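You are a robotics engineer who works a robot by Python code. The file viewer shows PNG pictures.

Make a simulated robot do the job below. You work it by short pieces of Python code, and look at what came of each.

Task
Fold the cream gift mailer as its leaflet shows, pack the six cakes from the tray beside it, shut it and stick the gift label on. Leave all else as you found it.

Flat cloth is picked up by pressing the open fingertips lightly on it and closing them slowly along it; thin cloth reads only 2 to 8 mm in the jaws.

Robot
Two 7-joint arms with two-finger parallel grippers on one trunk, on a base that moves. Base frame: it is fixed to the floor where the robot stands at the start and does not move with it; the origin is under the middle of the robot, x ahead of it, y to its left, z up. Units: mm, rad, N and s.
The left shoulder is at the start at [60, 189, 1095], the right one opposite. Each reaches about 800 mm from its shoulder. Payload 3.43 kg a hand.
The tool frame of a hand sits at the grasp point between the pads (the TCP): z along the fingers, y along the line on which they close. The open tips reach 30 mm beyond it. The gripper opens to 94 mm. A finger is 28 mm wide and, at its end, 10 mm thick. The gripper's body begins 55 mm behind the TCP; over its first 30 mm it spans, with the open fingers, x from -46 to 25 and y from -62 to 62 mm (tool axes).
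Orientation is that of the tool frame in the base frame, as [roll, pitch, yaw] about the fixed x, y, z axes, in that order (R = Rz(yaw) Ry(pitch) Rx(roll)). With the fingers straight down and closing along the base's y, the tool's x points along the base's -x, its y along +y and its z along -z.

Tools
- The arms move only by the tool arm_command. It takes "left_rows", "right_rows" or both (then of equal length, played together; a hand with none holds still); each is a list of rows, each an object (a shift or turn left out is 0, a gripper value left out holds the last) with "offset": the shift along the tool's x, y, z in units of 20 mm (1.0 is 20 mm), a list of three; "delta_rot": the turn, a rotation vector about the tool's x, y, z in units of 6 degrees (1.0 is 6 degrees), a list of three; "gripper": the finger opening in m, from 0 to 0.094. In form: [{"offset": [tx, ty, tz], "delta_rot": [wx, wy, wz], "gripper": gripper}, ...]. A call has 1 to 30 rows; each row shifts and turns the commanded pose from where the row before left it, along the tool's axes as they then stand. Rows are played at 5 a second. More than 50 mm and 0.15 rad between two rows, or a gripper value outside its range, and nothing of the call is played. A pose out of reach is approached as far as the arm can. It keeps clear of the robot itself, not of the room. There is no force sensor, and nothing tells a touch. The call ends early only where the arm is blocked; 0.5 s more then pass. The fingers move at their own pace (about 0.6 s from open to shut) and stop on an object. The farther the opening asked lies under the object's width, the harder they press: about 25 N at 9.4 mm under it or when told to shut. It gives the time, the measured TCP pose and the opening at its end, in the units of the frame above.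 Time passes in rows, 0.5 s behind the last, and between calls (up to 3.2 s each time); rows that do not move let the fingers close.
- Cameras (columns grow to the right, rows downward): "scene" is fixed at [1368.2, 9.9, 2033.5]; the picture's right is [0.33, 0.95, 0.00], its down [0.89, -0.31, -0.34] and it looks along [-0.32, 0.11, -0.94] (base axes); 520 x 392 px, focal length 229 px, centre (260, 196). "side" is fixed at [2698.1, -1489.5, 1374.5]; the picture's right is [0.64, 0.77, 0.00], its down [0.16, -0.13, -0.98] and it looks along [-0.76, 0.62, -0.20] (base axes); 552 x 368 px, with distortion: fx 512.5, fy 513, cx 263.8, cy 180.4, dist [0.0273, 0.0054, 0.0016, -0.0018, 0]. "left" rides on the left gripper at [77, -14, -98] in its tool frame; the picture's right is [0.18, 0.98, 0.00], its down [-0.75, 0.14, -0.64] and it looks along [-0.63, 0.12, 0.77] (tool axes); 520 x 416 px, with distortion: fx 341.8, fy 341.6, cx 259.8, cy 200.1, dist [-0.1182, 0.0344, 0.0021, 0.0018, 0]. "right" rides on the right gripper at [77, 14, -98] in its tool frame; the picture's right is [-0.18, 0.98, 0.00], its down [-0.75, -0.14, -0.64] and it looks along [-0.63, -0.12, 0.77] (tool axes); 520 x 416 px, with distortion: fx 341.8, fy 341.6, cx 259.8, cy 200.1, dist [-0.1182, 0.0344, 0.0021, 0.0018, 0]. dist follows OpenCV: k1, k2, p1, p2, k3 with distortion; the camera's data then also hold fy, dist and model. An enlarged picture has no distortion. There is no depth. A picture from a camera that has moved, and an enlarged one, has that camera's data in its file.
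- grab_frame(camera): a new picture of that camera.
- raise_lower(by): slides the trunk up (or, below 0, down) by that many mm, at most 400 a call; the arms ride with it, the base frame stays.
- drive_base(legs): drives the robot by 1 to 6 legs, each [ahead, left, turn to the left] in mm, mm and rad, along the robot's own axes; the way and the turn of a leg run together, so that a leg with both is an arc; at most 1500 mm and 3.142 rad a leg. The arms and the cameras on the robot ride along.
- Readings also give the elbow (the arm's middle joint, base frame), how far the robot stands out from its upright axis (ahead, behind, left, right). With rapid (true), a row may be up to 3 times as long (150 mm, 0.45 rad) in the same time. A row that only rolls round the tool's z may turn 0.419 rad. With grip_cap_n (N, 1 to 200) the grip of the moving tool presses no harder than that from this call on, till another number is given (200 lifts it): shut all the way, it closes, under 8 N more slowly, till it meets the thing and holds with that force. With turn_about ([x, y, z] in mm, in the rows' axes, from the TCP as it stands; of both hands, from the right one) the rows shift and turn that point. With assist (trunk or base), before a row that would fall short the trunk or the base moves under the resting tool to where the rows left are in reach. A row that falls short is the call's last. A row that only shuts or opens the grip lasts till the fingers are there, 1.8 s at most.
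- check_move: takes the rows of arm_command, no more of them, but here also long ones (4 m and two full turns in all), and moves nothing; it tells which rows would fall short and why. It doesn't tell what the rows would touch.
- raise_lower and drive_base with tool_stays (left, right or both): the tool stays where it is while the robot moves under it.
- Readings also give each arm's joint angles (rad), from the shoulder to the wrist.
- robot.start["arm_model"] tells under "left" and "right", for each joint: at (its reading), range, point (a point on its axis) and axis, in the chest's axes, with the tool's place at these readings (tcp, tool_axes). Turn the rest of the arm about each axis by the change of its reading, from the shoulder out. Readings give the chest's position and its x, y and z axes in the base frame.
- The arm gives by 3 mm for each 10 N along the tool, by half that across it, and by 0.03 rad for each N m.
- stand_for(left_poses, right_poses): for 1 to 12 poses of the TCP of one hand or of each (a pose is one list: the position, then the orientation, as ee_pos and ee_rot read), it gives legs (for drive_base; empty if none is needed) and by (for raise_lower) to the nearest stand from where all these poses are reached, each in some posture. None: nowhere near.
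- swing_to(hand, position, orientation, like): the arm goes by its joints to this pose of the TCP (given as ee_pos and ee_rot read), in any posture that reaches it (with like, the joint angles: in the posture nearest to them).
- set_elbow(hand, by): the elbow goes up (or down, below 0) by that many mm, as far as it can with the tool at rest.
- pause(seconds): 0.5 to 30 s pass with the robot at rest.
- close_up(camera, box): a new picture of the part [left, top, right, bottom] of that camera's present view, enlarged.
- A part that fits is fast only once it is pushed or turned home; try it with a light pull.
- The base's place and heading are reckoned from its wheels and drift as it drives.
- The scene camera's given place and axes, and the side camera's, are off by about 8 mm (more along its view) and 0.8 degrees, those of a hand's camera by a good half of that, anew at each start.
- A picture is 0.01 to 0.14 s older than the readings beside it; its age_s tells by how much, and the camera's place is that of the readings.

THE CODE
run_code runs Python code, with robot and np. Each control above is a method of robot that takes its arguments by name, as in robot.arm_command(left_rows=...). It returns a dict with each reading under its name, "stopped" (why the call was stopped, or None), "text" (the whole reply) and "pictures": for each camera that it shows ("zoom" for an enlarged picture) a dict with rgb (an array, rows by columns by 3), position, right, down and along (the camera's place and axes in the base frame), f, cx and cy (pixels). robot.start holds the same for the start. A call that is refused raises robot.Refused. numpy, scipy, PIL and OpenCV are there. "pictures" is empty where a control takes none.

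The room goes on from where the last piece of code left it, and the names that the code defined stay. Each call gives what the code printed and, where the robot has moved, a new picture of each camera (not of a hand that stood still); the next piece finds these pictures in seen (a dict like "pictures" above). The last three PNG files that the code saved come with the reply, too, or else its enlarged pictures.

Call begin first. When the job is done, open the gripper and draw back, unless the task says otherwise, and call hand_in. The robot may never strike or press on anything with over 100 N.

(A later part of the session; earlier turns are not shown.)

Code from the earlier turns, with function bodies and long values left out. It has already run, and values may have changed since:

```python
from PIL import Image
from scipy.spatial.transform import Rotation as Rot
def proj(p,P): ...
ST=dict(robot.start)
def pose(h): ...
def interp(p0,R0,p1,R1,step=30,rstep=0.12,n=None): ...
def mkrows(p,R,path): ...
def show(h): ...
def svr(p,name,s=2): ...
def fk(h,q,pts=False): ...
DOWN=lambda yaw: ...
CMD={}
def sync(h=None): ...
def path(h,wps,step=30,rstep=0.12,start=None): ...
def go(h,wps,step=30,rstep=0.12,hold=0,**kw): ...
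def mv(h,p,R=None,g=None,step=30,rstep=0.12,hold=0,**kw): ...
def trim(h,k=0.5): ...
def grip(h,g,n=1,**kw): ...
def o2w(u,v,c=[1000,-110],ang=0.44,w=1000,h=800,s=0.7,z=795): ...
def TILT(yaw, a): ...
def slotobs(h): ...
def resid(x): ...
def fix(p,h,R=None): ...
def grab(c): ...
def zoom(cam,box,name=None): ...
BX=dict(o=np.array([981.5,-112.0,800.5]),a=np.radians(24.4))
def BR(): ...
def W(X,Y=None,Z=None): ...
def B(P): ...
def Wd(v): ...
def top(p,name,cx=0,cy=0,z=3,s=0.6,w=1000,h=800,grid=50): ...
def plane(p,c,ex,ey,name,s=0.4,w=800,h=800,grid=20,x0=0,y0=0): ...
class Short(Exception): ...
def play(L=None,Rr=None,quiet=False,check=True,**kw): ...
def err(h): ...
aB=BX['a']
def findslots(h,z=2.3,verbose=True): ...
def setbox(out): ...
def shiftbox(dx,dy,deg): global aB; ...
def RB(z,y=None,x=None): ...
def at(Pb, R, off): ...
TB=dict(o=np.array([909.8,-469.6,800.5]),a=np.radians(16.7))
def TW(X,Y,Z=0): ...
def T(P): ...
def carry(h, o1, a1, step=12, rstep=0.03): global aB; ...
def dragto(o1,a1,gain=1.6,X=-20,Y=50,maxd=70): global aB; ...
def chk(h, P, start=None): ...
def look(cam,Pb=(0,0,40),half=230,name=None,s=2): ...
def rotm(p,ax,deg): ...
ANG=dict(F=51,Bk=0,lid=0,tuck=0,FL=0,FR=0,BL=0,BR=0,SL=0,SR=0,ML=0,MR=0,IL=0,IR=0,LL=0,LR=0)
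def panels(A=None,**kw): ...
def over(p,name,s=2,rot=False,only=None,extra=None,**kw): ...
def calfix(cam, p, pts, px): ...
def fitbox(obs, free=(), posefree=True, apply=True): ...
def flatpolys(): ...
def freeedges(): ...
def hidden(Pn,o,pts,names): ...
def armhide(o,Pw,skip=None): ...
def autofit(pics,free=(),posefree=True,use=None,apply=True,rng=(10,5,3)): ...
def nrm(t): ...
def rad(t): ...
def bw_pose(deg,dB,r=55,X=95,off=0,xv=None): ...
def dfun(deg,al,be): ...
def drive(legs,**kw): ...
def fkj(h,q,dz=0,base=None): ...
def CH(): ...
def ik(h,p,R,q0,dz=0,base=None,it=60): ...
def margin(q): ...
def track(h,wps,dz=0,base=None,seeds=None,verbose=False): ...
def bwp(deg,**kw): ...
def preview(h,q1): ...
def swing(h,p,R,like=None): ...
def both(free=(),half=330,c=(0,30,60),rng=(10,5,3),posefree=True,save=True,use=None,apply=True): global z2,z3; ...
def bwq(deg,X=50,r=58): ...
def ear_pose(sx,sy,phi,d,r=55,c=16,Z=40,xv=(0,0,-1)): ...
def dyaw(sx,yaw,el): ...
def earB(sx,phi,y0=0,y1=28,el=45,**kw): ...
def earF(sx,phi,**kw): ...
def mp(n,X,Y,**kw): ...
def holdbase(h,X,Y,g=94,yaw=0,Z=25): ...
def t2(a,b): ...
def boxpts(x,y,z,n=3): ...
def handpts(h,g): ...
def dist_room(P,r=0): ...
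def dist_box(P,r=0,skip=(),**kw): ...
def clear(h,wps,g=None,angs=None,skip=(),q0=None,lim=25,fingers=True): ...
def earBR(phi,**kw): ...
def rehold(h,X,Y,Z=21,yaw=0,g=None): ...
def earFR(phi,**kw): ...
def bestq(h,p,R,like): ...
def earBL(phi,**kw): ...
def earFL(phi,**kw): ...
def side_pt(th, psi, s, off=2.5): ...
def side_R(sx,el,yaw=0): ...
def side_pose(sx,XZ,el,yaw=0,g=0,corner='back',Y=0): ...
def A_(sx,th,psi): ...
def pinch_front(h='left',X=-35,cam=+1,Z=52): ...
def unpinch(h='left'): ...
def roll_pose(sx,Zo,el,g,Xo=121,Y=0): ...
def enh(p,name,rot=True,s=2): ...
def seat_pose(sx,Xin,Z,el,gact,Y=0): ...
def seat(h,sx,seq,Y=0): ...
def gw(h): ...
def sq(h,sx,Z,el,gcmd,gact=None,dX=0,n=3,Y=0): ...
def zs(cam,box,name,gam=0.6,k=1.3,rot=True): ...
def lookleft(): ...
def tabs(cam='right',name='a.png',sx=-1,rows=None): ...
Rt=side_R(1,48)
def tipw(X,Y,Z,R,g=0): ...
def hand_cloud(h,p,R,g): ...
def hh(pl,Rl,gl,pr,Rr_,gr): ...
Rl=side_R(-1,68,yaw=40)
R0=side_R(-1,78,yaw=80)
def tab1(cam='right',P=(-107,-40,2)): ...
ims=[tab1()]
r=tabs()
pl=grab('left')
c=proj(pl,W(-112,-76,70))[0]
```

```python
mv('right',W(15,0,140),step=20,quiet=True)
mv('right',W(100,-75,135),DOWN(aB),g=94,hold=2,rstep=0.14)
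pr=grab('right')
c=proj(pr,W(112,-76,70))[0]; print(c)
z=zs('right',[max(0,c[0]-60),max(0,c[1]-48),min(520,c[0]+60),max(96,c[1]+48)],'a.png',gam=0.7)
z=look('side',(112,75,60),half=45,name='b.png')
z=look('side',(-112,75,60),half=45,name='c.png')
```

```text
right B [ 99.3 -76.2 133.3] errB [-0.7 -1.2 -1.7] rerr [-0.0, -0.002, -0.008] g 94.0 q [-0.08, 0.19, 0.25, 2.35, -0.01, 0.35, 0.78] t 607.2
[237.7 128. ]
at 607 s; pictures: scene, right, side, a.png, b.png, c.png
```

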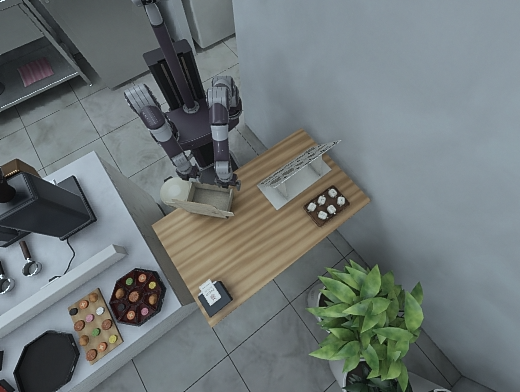

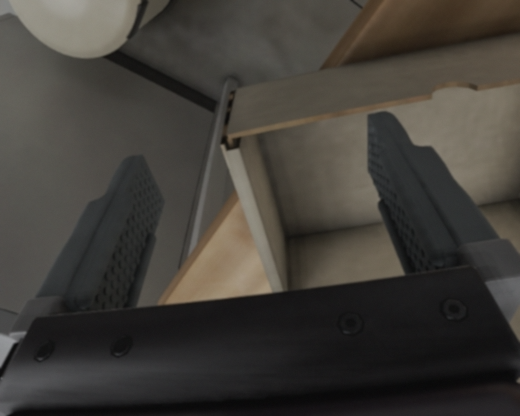

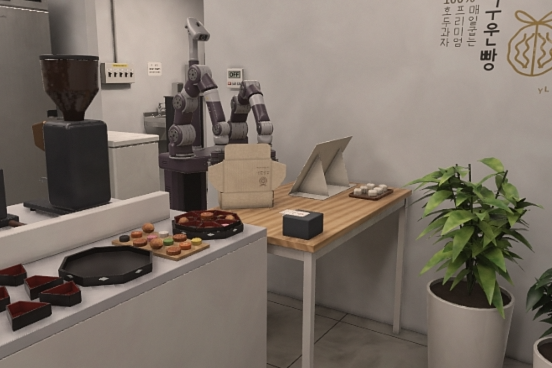

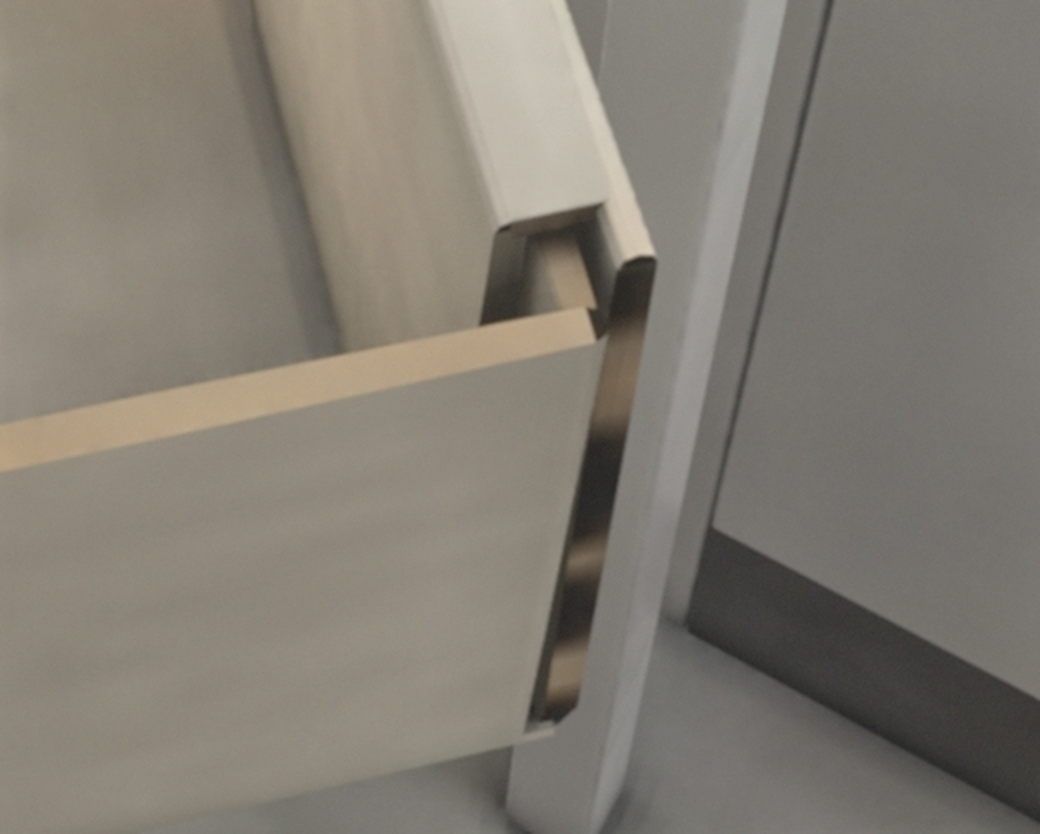

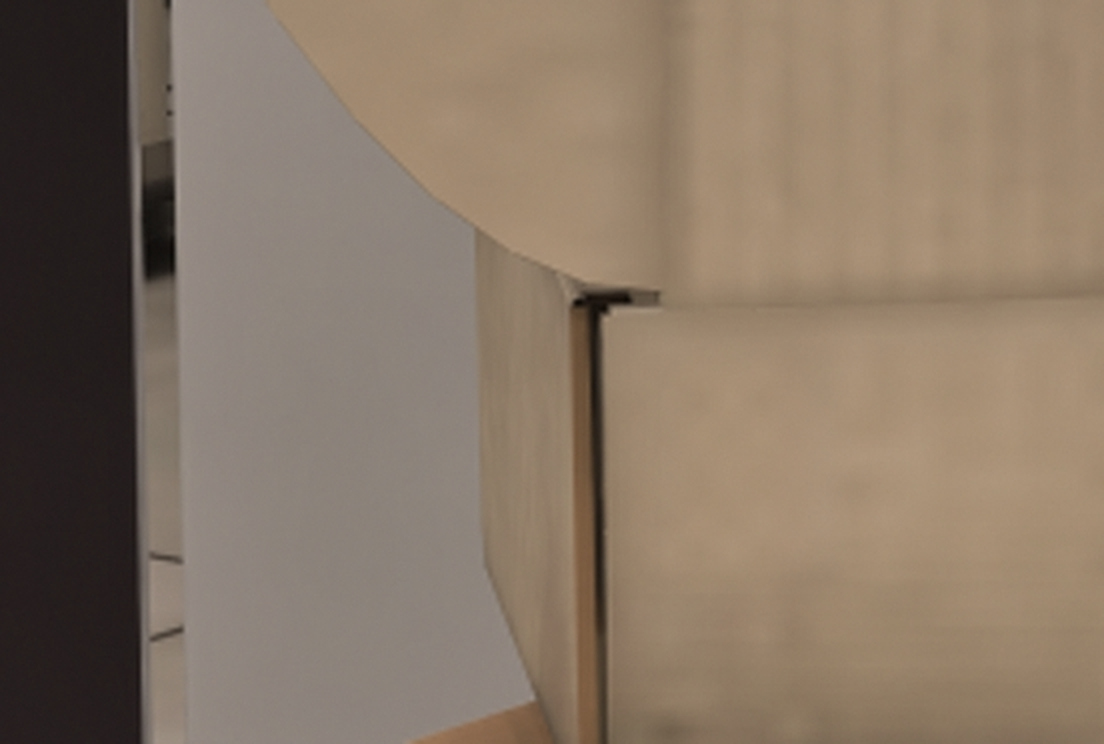

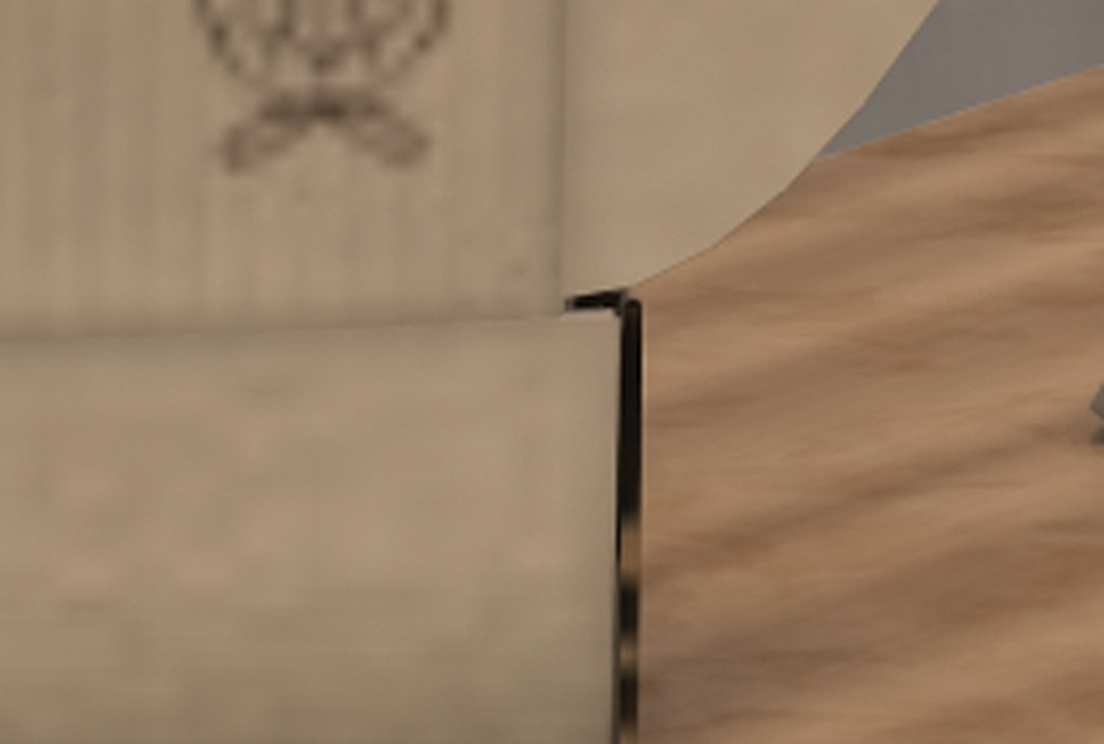

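```python
Rp=side_R(-1,102)
go('left',[tipw(-104,0,97,Rp)],step=25,hold=2,quiet=True); trim('left')
go('right',[(W(40,-10,150),DOWN(aB),0),tipw(-20,-5,110,Rt),tipw(-55,0,40,Rt),tipw(-70,0,20,Rt)],step=25,rstep=0.13,hold=2)
print(hh(*tipw(-104,0,74,Rp),*tipw(-70,0,20,Rt)))
go('left',[tipw(-104,0,84,Rp)],step=5,hold=2)
pl=grab('left'); over(pl,'a.png',rot=True)
pr=grab('right'); over(pr,'b.png',rot=True)
```

```text
right B [-49.1  -0.4  42.9] errB [ 0.8 -0.4  0.6] rerr [-0.004, -0.001, -0.005] g 0.0 q [0.06, 0.34, 0.98, 1.56, 1.91, 0.61, -1.2] t 612.1
15.175179499935165
left B [-97.7  -1.2 112.8] errB [ 0.1 -1.2 -0.5] rerr [0.0, 0.001, -0.005] g 0.0 q [-0.61, 0.8, 0.22, 1.23, -0.27, 0.89, 0.09] t 613.2
at 613 s; pictures: scene, right, left, side, a.png, b.png
```

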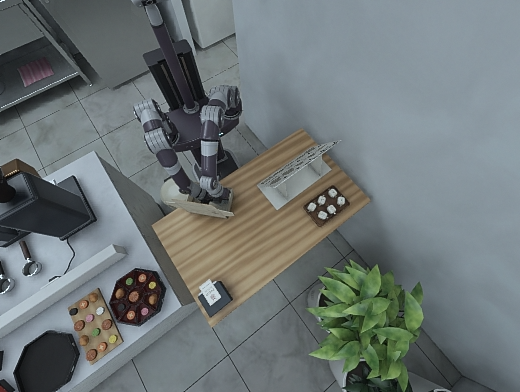

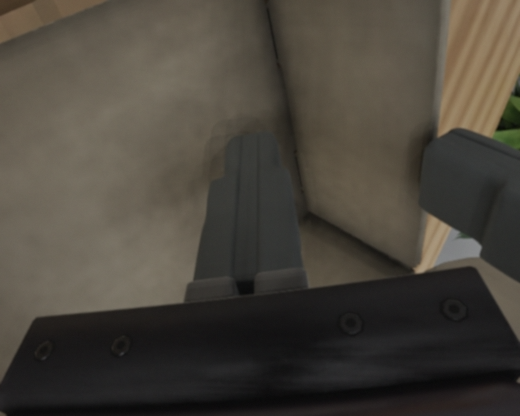

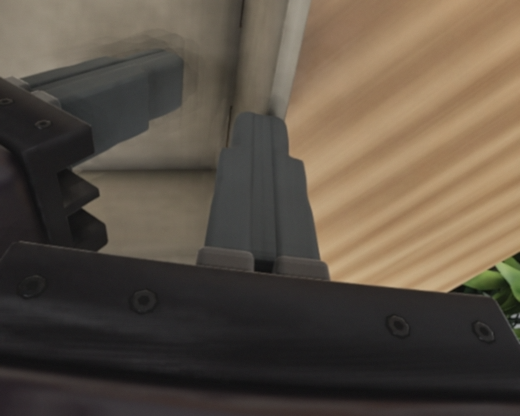

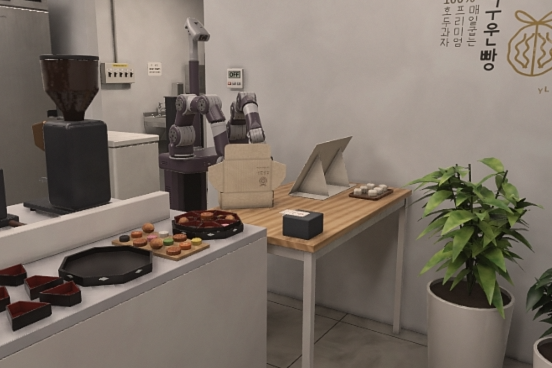

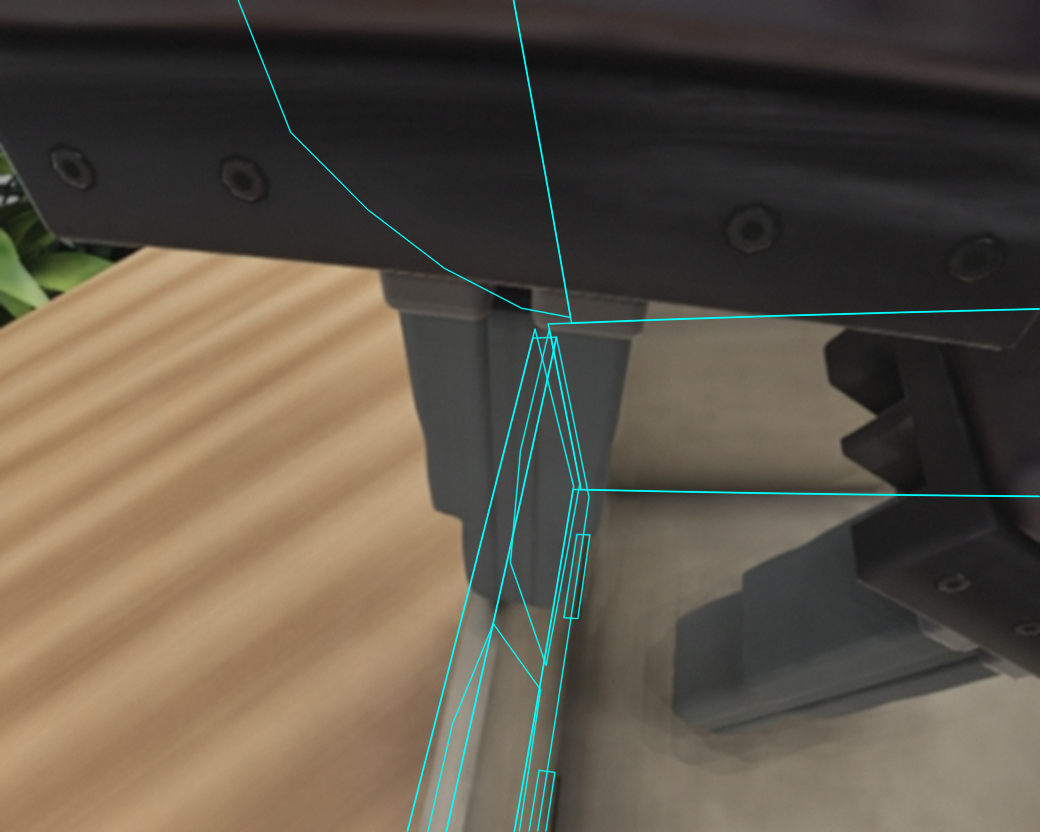

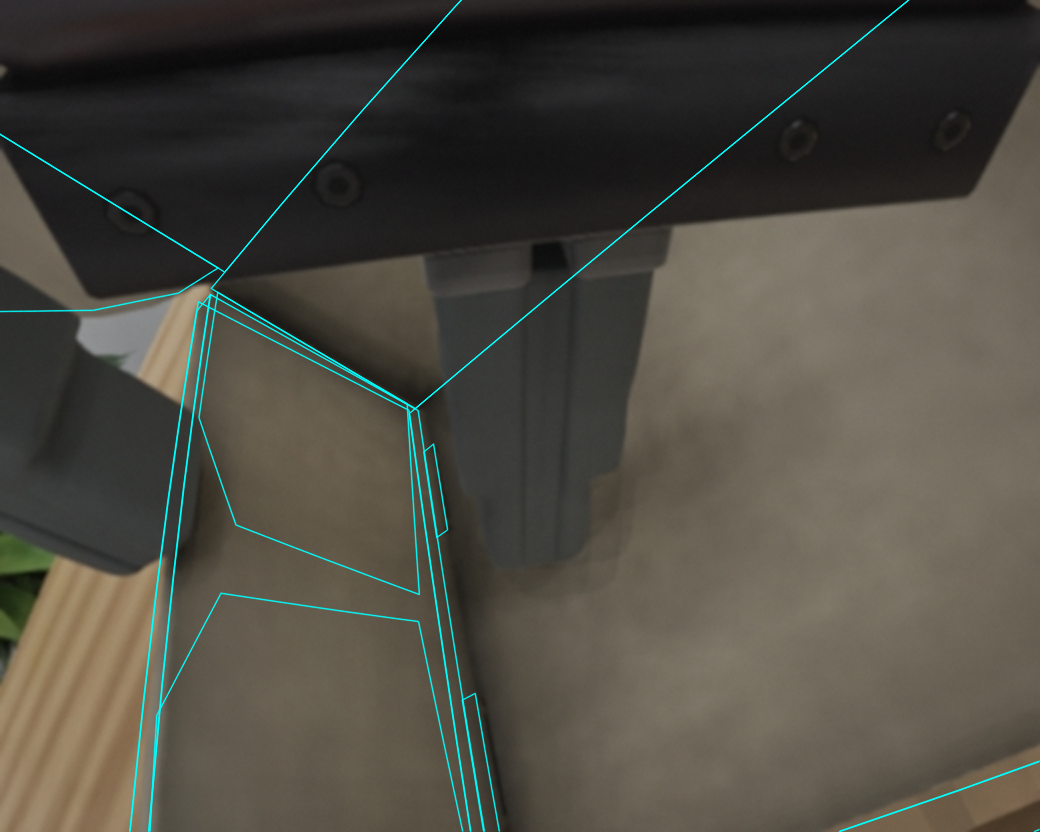

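```python
ims=[tab1(P=(-105,-40,2))]
for Z in (77,74,71,69):
    go('left',[tipw(-103.5,0,Z,Rp)],step=4,hold=2); ims.append(tab1(P=(-105,-40,2)))
go('left',[tipw(-103.5,0,88,Rp)],step=4,hold=4); ims.append(tab1(P=(-105,-40,2)))
Image.fromarray(np.concatenate(ims,1)).resize((1440,615)).save('a.png')
```

```text
left B [-96.3   1.3 105.4] errB [ 1.   1.3 -0.9] rerr [0.0, 0.001, -0.005] g 0.0 q [-0.61, 0.82, 0.22, 1.22, -0.28, 0.88, 0.09] t 614.1
left B [-97.1  -0.1 104.4] errB [ 0.2 -0.1  1.1] rerr [0.0, 0.003, -0.005] g 0.0 q [-0.61, 0.82, 0.22, 1.22, -0.28, 0.88, 0.09] t 614.8
left B [-96.7  -0.  104. ] errB [ 0.6 -0.   3.7] rerr [0.0, 0.004, -0.003] g 0.0 q [-0.61, 0.83, 0.22, 1.21, -0.28, 0.88, 0.1] t 615.5
left B [-97.   -0.  103.9] errB [ 0.2 -0.   5.6] rerr [0.0, 0.006, -0.003] g 0.0 q [-0.61, 0.83, 0.22, 1.21, -0.28, 0.88, 0.1] t 616.2
left B [-97.9   0.  115.4] errB [-0.6  0.  -1.9] rerr [-0.002, 0.0, -0.006] g 0.0 q [-0.61, 0.8, 0.22, 1.23, -0.27, 0.9, 0.08] t 618.1
at 618 s; pictures: scene, left, side, a.png
```

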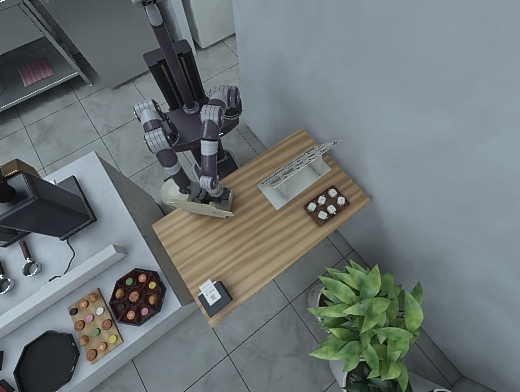

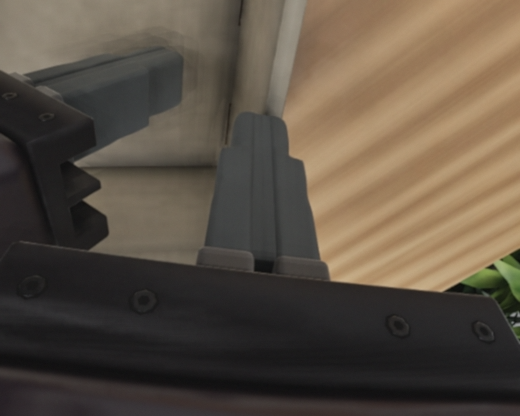

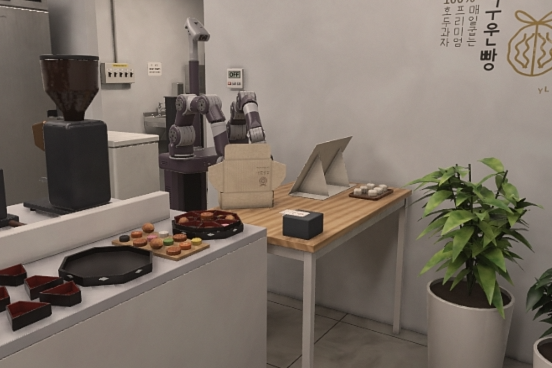

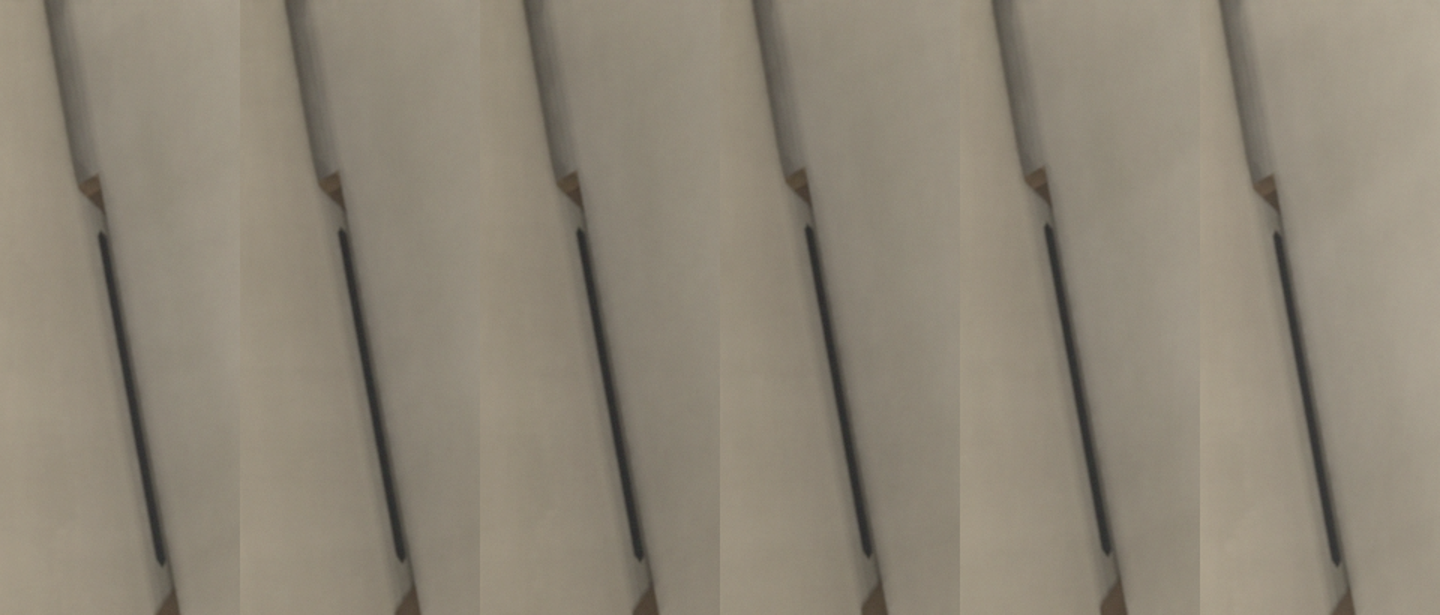

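```python
shiftbox(2.5,0,0); ANG['F']=87
go('right',[tipw(-45,0,45,Rt),tipw(-15,-5,110,Rt),(W(60,-20,160),DOWN(aB),0),(W(200,-120,170),DOWN(aB+0.5),60)],step=25,rstep=0.13,quiet=True)
mv('left',W(-95,0,135),DOWN(aB),quiet=True)
print(TB, T(BX['o']), np.degrees(aB))
o1=TW(-400,170,0); o1[2]=800.5; a1=TB['a']; print(o1,np.degrees(a1))
for cam in (+1,-1):
    p0=W(-35,-78,52); R0_=DOWN(aB+cam*np.pi/2); M=Rot.from_rotvec([0,0,a1-aB]).as_matrix()
    track('left',[(p0+[0,0,80],R0_),(p0,R0_),(o1+M@(p0-BX['o']),M@R0_)],verbose=True,seeds=[list(ST['left_joint angles'][:6])+[cam*1.5]])
print(T(pose('right')[0]))
```

```text
box moved 2.5 0 0 -> [ 890.2 -120.5  800.5] -30.883156721518375
Traceback (most recent call last):
  File "code128", line 3, in <module>
    go('right',[tipw(-45,0,45,Rt),tipw(-15,-5,110,Rt),(W(60,-20,160),DOWN(aB),0),(W(200,-120,170),DOWN(aB+0.5),60)],step=25,rstep=0.13,quiet=True)
    ~~^^^^^^^^^^^^^^^^^^^^^^^^^^^^^^^^^^^^^^^^^^^^^^^^^^^^^^^^^^^^^^^^^^^^^^^^^^^^^^^^^^^^^^^^^^^^^^^^^^^^^^^^^^^^^^^^^^^^^^^^^^^^^^^^^^^^^^^^^^^^
  File "code14", line 35, in go
    return play(**{('L' if h=='left' else 'Rr'):P},**kw)
  File "code19", line 17, in play
    if not c['text'].startswith('every row is in reach'): raise Short(f'chunk {i}: '+c['text'])
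                                                          ^^^^^^^^^^^^^^^^^^^^^^^^^^^^^^^^^^^^^
Short: chunk 0: right hand would fall short: row 18 (row 18: the arm would meet the robot's body; short by 7.0 mm and 0.017 rad; the last pose is in reach with the trunk moved by 200.0 mm; with assist the robot looks for a place from which the rows are in reach)
at 618 s; pictures: scene, side
```

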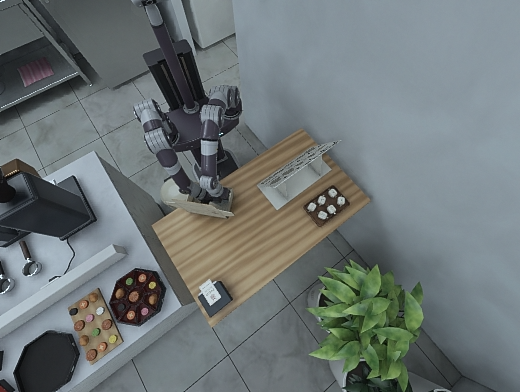

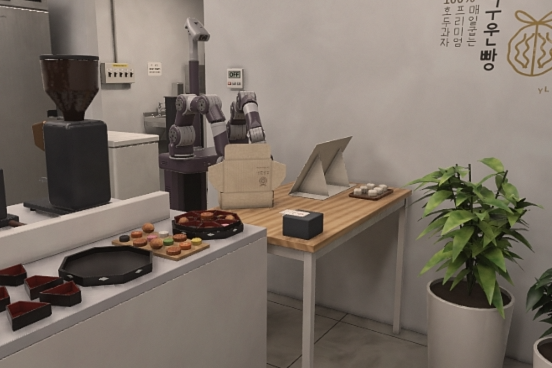

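```python
go('right',[tipw(-45,0,45,Rt),tipw(-15,-5,110,Rt),(W(60,-20,160),DOWN(aB),0),(W(260,-60,170),DOWN(aB),60)],step=25,rstep=0.13,quiet=True)
mv('left',W(-95,0,135),DOWN(aB),quiet=True)
print(TB, T(BX['o']), np.degrees(aB))
o1=TW(-400,170,0); o1[2]=800.5; a1=TB['a']; print(o1,np.degrees(a1))
for cam in (+1,-1):
    p0=W(-35,-78,52); R0_=DOWN(aB+cam*np.pi/2); M=Rot.from_rotvec([0,0,a1-aB]).as_matrix()
    track('left',[(p0+[0,0,80],R0_),(p0,R0_),(o1+M@(p0-BX['o']),M@R0_)],verbose=True,seeds=[list(ST['left_joint angles'][:6])+[cam*1.5]])
print(T(pose('right')[0]))
```

```text
{'o': array([ 909.8, -469.6,  800.5]), 'a': np.float64(0.291469985083053)} [-340.    81.6    0. ] -30.883156721518375
[957.7 -37.6 800.5] 16.7
 err 0.0 margin 0.25 [-0.64, 0.61, 0.11, 1.72, 0.0, 0.71, 1.52] [-0.56, 0.81, 0.14, 1.61, 0.0, 0.58, 2.27]
 err 0.0 margin 0.25 [-0.64, 0.61, 0.11, 1.72, 0.0, 0.71, -1.62] [-0.56, 0.81, 0.14, 1.61, 0.0, 0.58, -0.87]
[-209.7 -149.6  169.1]
at 623 s; pictures: scene, right, left, side
```

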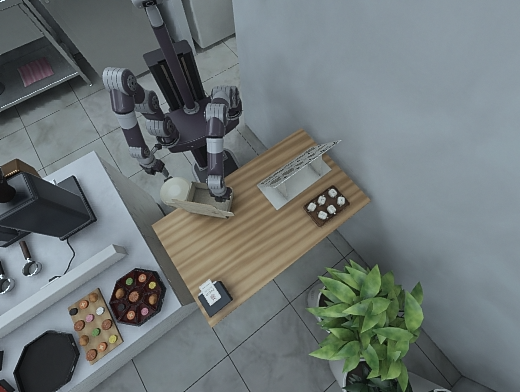

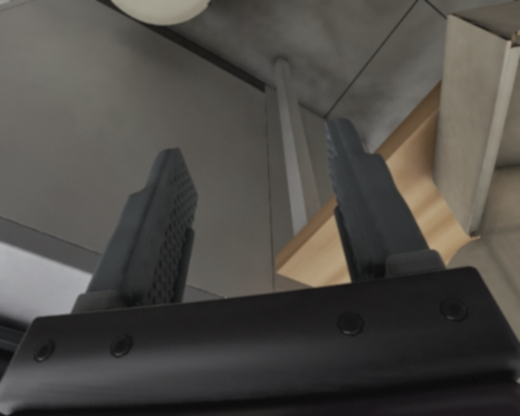

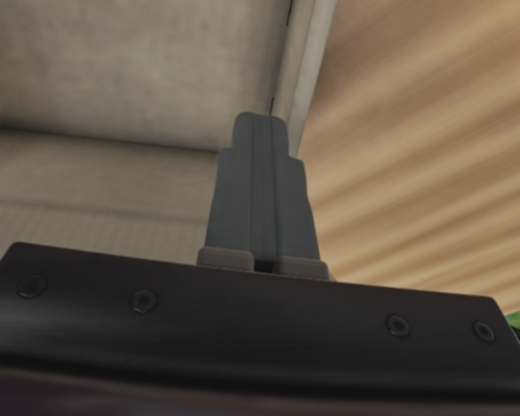

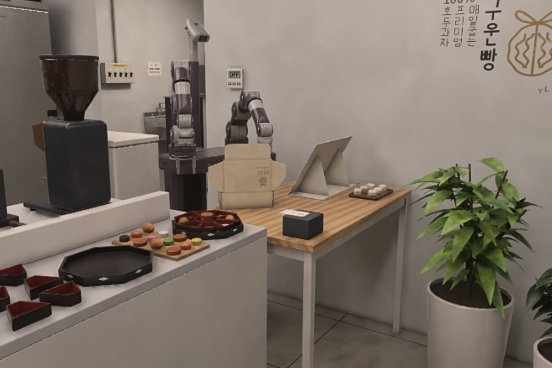

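```python
pinch_front('left',X=-35,cam=-1,Z=54)
p,R=CMD['left']; mv('left',p+[0,0,2.5],hold=1,quiet=True)
carry('left',o1,a1,step=9,rstep=0.03)
p,R=CMD['left']; mv('left',p+[0,0,-2],hold=1,quiet=True)
unpinch('left')
both(('F','Bk'))
```

```text
left B [-34.5 -77.6  53.5] errB [ 0.5  0.5 -0.5] rerr [-0.0, 0.002, 0.0] g 7.3 q [-0.65, 0.62, 0.42, 1.54, -0.0, 0.56, -1.61] t 628.7
left B [-34.2 -76.3  55. ] errB [ 0.8  1.8 -1.5] rerr [0.001, 0.001, -0.004] g 7.3 q [-0.56, 0.68, 0.39, 1.46, -0.0, 0.62, -0.87] t 635.1
autofit [ 1.1 -1.5 -0.2] {'F': 89.9, 'Bk': 85.6} n [158, 180] med 0.77
box moved 1.1 -1.5 -0.21 -> [956.6 -39.1 800.5] 16.486040869988585
at 639 s; pictures: scene, left, side, a.png, b.png
```

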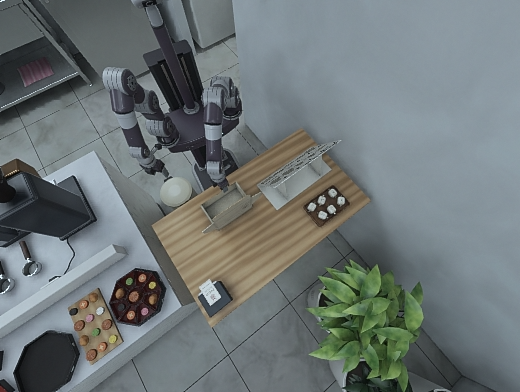

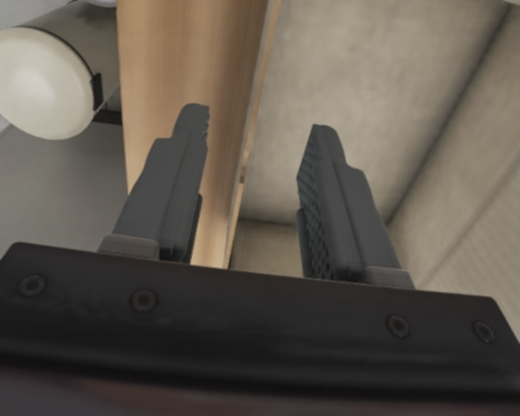

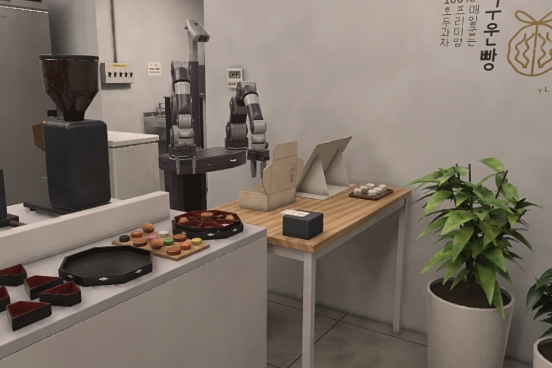

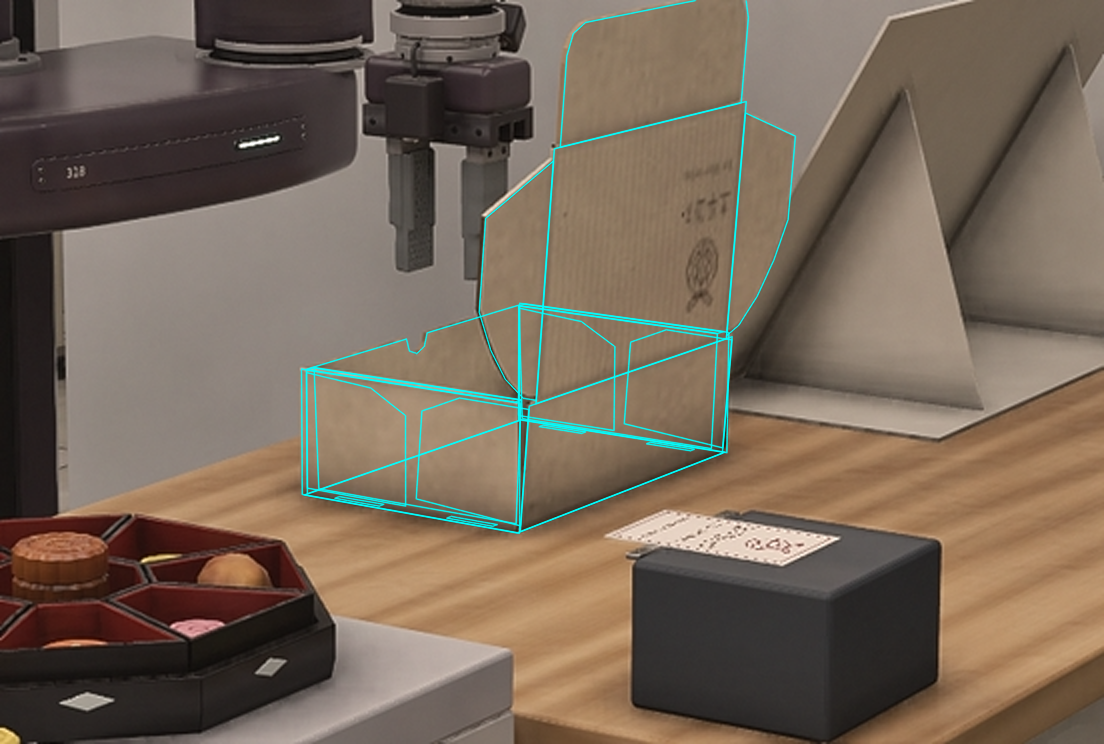

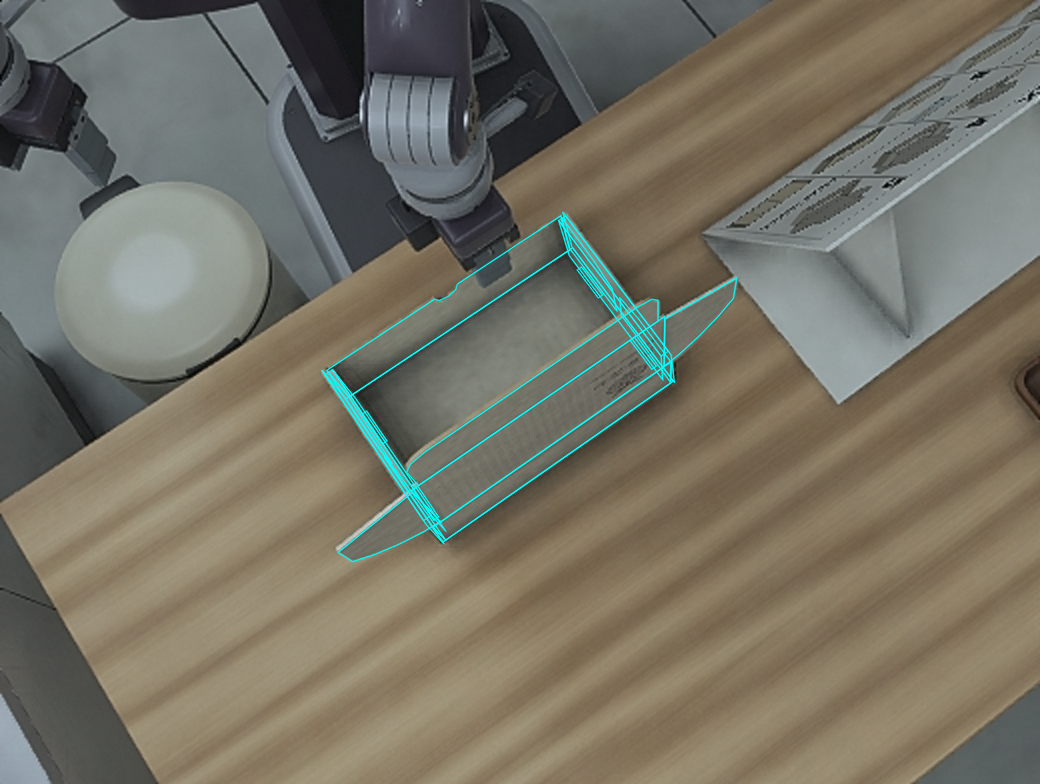

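```python
Rp=side_R(1,100)
p=CMD['right'][0]
go('right',[(TW(-200,-20,170),DOWN(aB-0.3),0),tipw(104,0,100,Rp)],step=30,hold=2,quiet=True); trim('right')
mv('left',W(-15,0,137),g=94,quiet=True)
mv('left',W(-12,0,75),step=20,hold=2)
print(hh(*CMD['left'],94,*tipw(104,0,72,Rp)))
pl=grab('left'); over(pl,'a.png',rot=True)
pr=grab('right'); over(pr,'b.png',rot=True)
r=tabs('left',sx=1); Image.fromarray(r).resize((1560,210)).save('c.png')
```

```text
Traceback (most recent call last):
  File "code131", line 5, in <module>
    mv('left',W(-15,0,137),g=94,quiet=True)
    ~~^^^^^^^^^^^^^^^^^^^^^^^^^^^^^^^^^^^^^
  File "code14", line 36, in mv
    def mv(h,p,R=None,g=None,step=30,rstep=0.12,hold=0,**kw): return go(h,[(p,R,g)],step,rstep,hold,**kw)
                                                                     ~~^^^^^^^^^^^^^^^^^^^^^^^^^^^^^^^^^^
  File "code14", line 35, in go
    return play(**{('L' if h=='left' else 'Rr'):P},**kw)
  File "code19", line 17, in play
    if not c['text'].startswith('every row is in reach'): raise Short(f'chunk {i}: '+c['text'])
                                                          ^^^^^^^^^^^^^^^^^^^^^^^^^^^^^^^^^^^^^
Short: chunk 0: left hand would fall short: row 3 (row 3: joint 6 at its end (1 is at the shoulder); short by 6.0 mm and 0.0 rad; the last pose is in reach with the trunk moved by 50.0 mm; with assist the robot looks for a place from which the rows are in reach)
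at 642 s; pictures: scene, right, side
```

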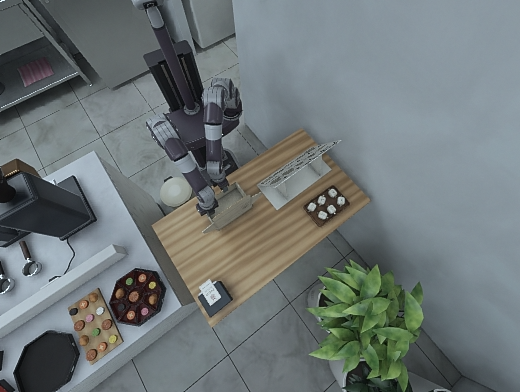

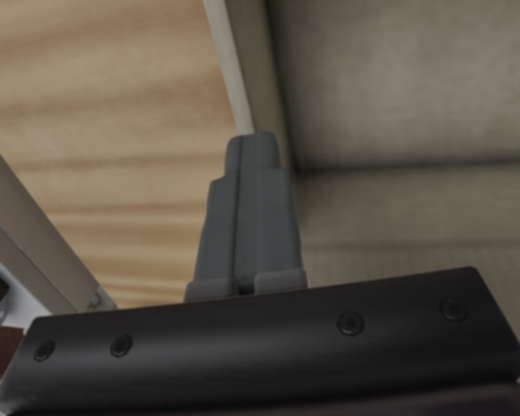

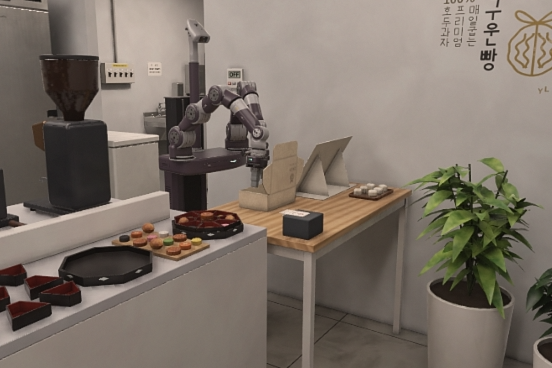

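```python
Rv=RB((0.1,0.1,-1),x=(-1,0,0))
mv('left',W(-25,-5,130),Rv,g=80,quiet=True)
mv('left',W(-25,0,75),step=20,hold=2)
print(hh(*CMD['left'],80,*tipw(104,0,72,Rp)))
pl=grab('left'); over(pl,'a.png',rot=True)
pr=grab('right'); over(pr,'b.png',rot=True)
r=tabs('left',sx=1); Image.fromarray(r).resize((1560,210)).save('c.png')
```

```text
left B [-25.5  -0.4  73.3] errB [-0.5 -0.4 -1.7] rerr [-0.001, 0.002, -0.002] g 80.1 q [-0.48, 0.79, 0.27, 1.34, 0.04, 0.6, -1.0] t 644.8
25.109021125077625
at 645 s; pictures: scene, left, side, a.png, b.png, c.png
```

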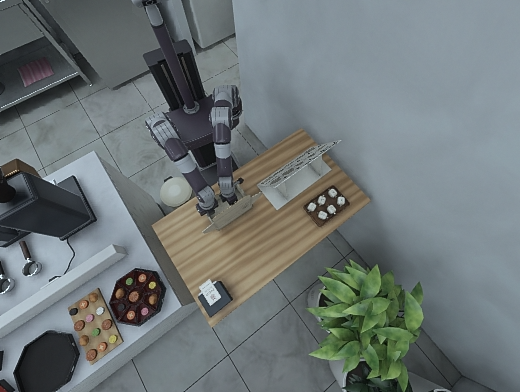

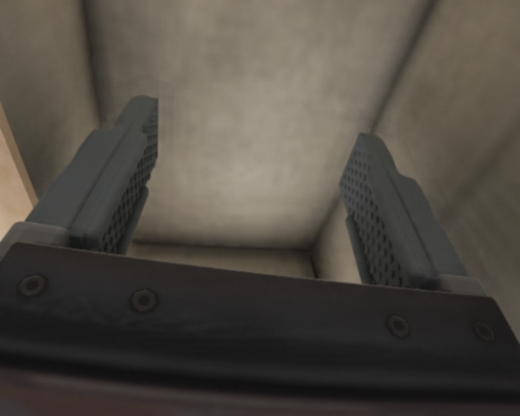

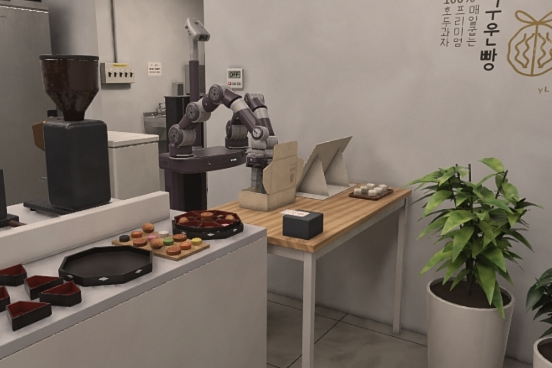

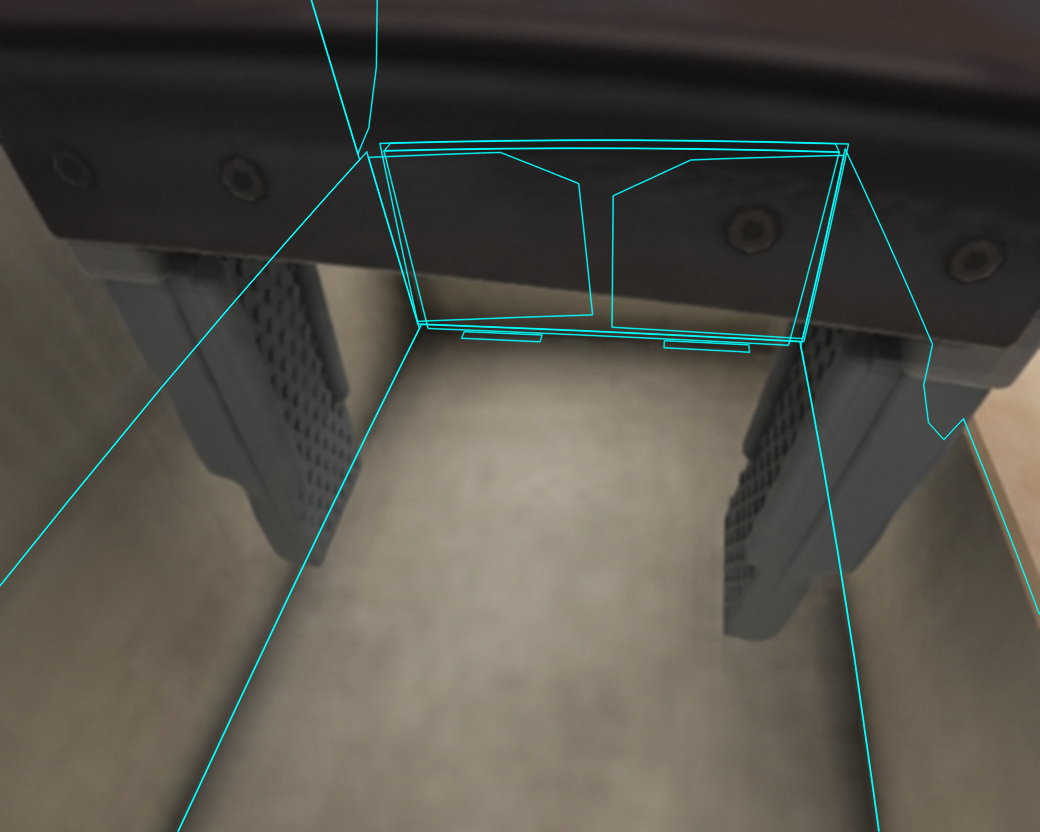

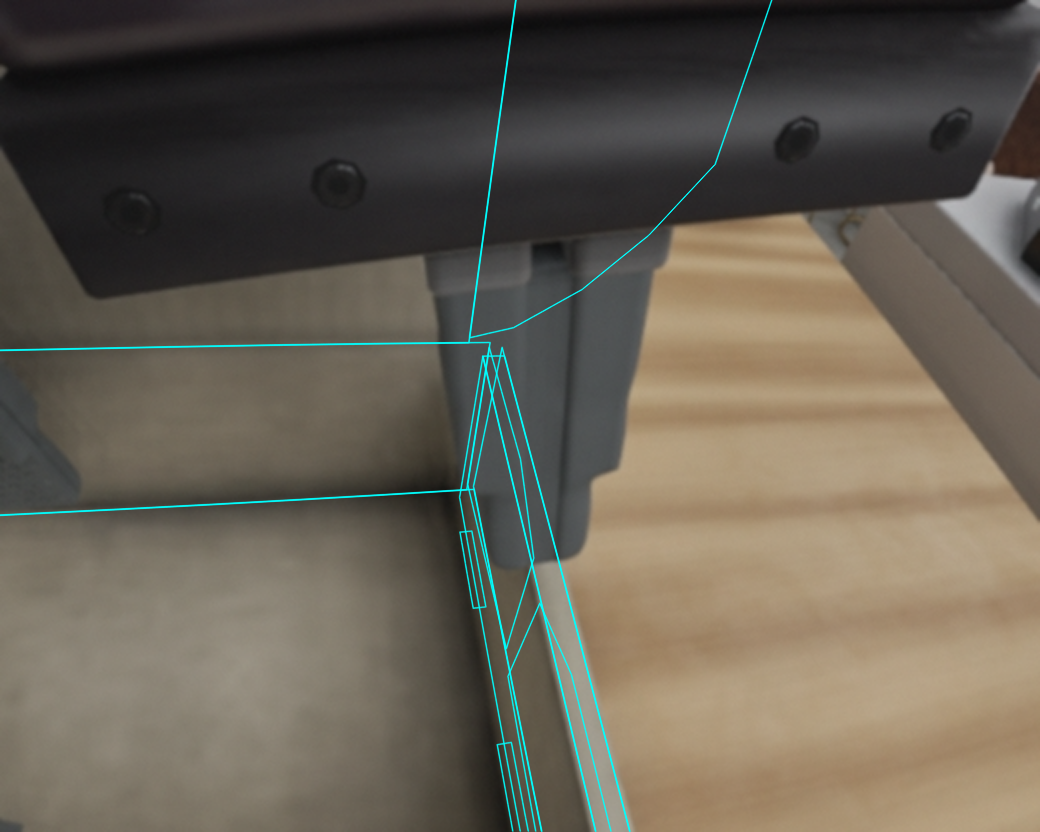

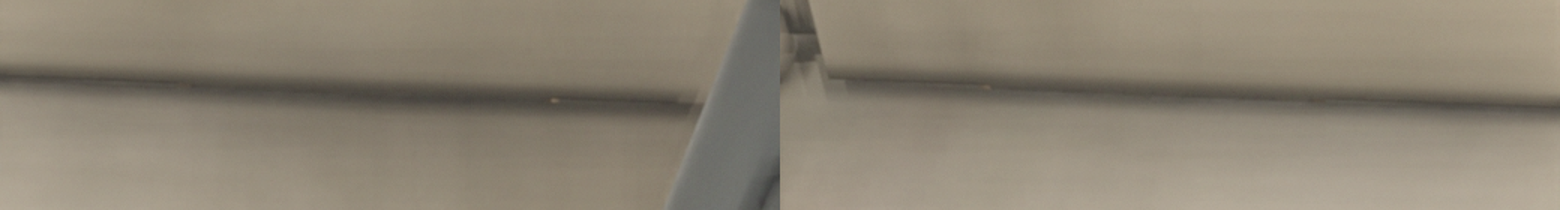

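```python
rows=[]
for Z in (80,75,70,67):
    go('right',[tipw(106,0,Z,Rp)],step=5,hold=2); rows.append(tabs('left',sx=1))
go('right',[tipw(106,0,90,Rp)],step=5,hold=2); rows.append(tabs('left',sx=1))
Image.fromarray(np.concatenate(rows,0)).resize((1560,1050)).save('a.png')
```

```text
right B [103.3   0.8 109.6] errB [2.5 0.8 0.1] rerr [0.004, 0.002, -0.005] g 0.1 q [-0.11, 0.78, 0.06, 1.55, -0.26, 0.76, 0.17] t 646.1
right B [101.    2.2 105.9] errB [0.2 2.2 1.4] rerr [0.002, 0.001, -0.005] g 0.1 q [-0.11, 0.79, 0.06, 1.54, -0.26, 0.76, 0.17] t 647.0
right B [100.8   0.8 104.5] errB [-0.   0.8  5. ] rerr [0.007, -0.002, -0.005] g 0.1 q [-0.11, 0.79, 0.06, 1.54, -0.26, 0.75, 0.17] t 647.7
right B [100.8   0.8 104. ] errB [-0.   0.8  7.5] rerr [0.007, -0.004, -0.005] g 0.1 q [-0.11, 0.8, 0.06, 1.54, -0.26, 0.75, 0.18] t 648.4
right B [102.1   0.2 118.2] errB [ 1.3  0.2 -1.3] rerr [0.003, 0.001, -0.004] g 0.1 q [-0.11, 0.76, 0.06, 1.55, -0.25, 0.78, 0.16] t 649.9
at 650 s; pictures: scene, right, side, a.png
```

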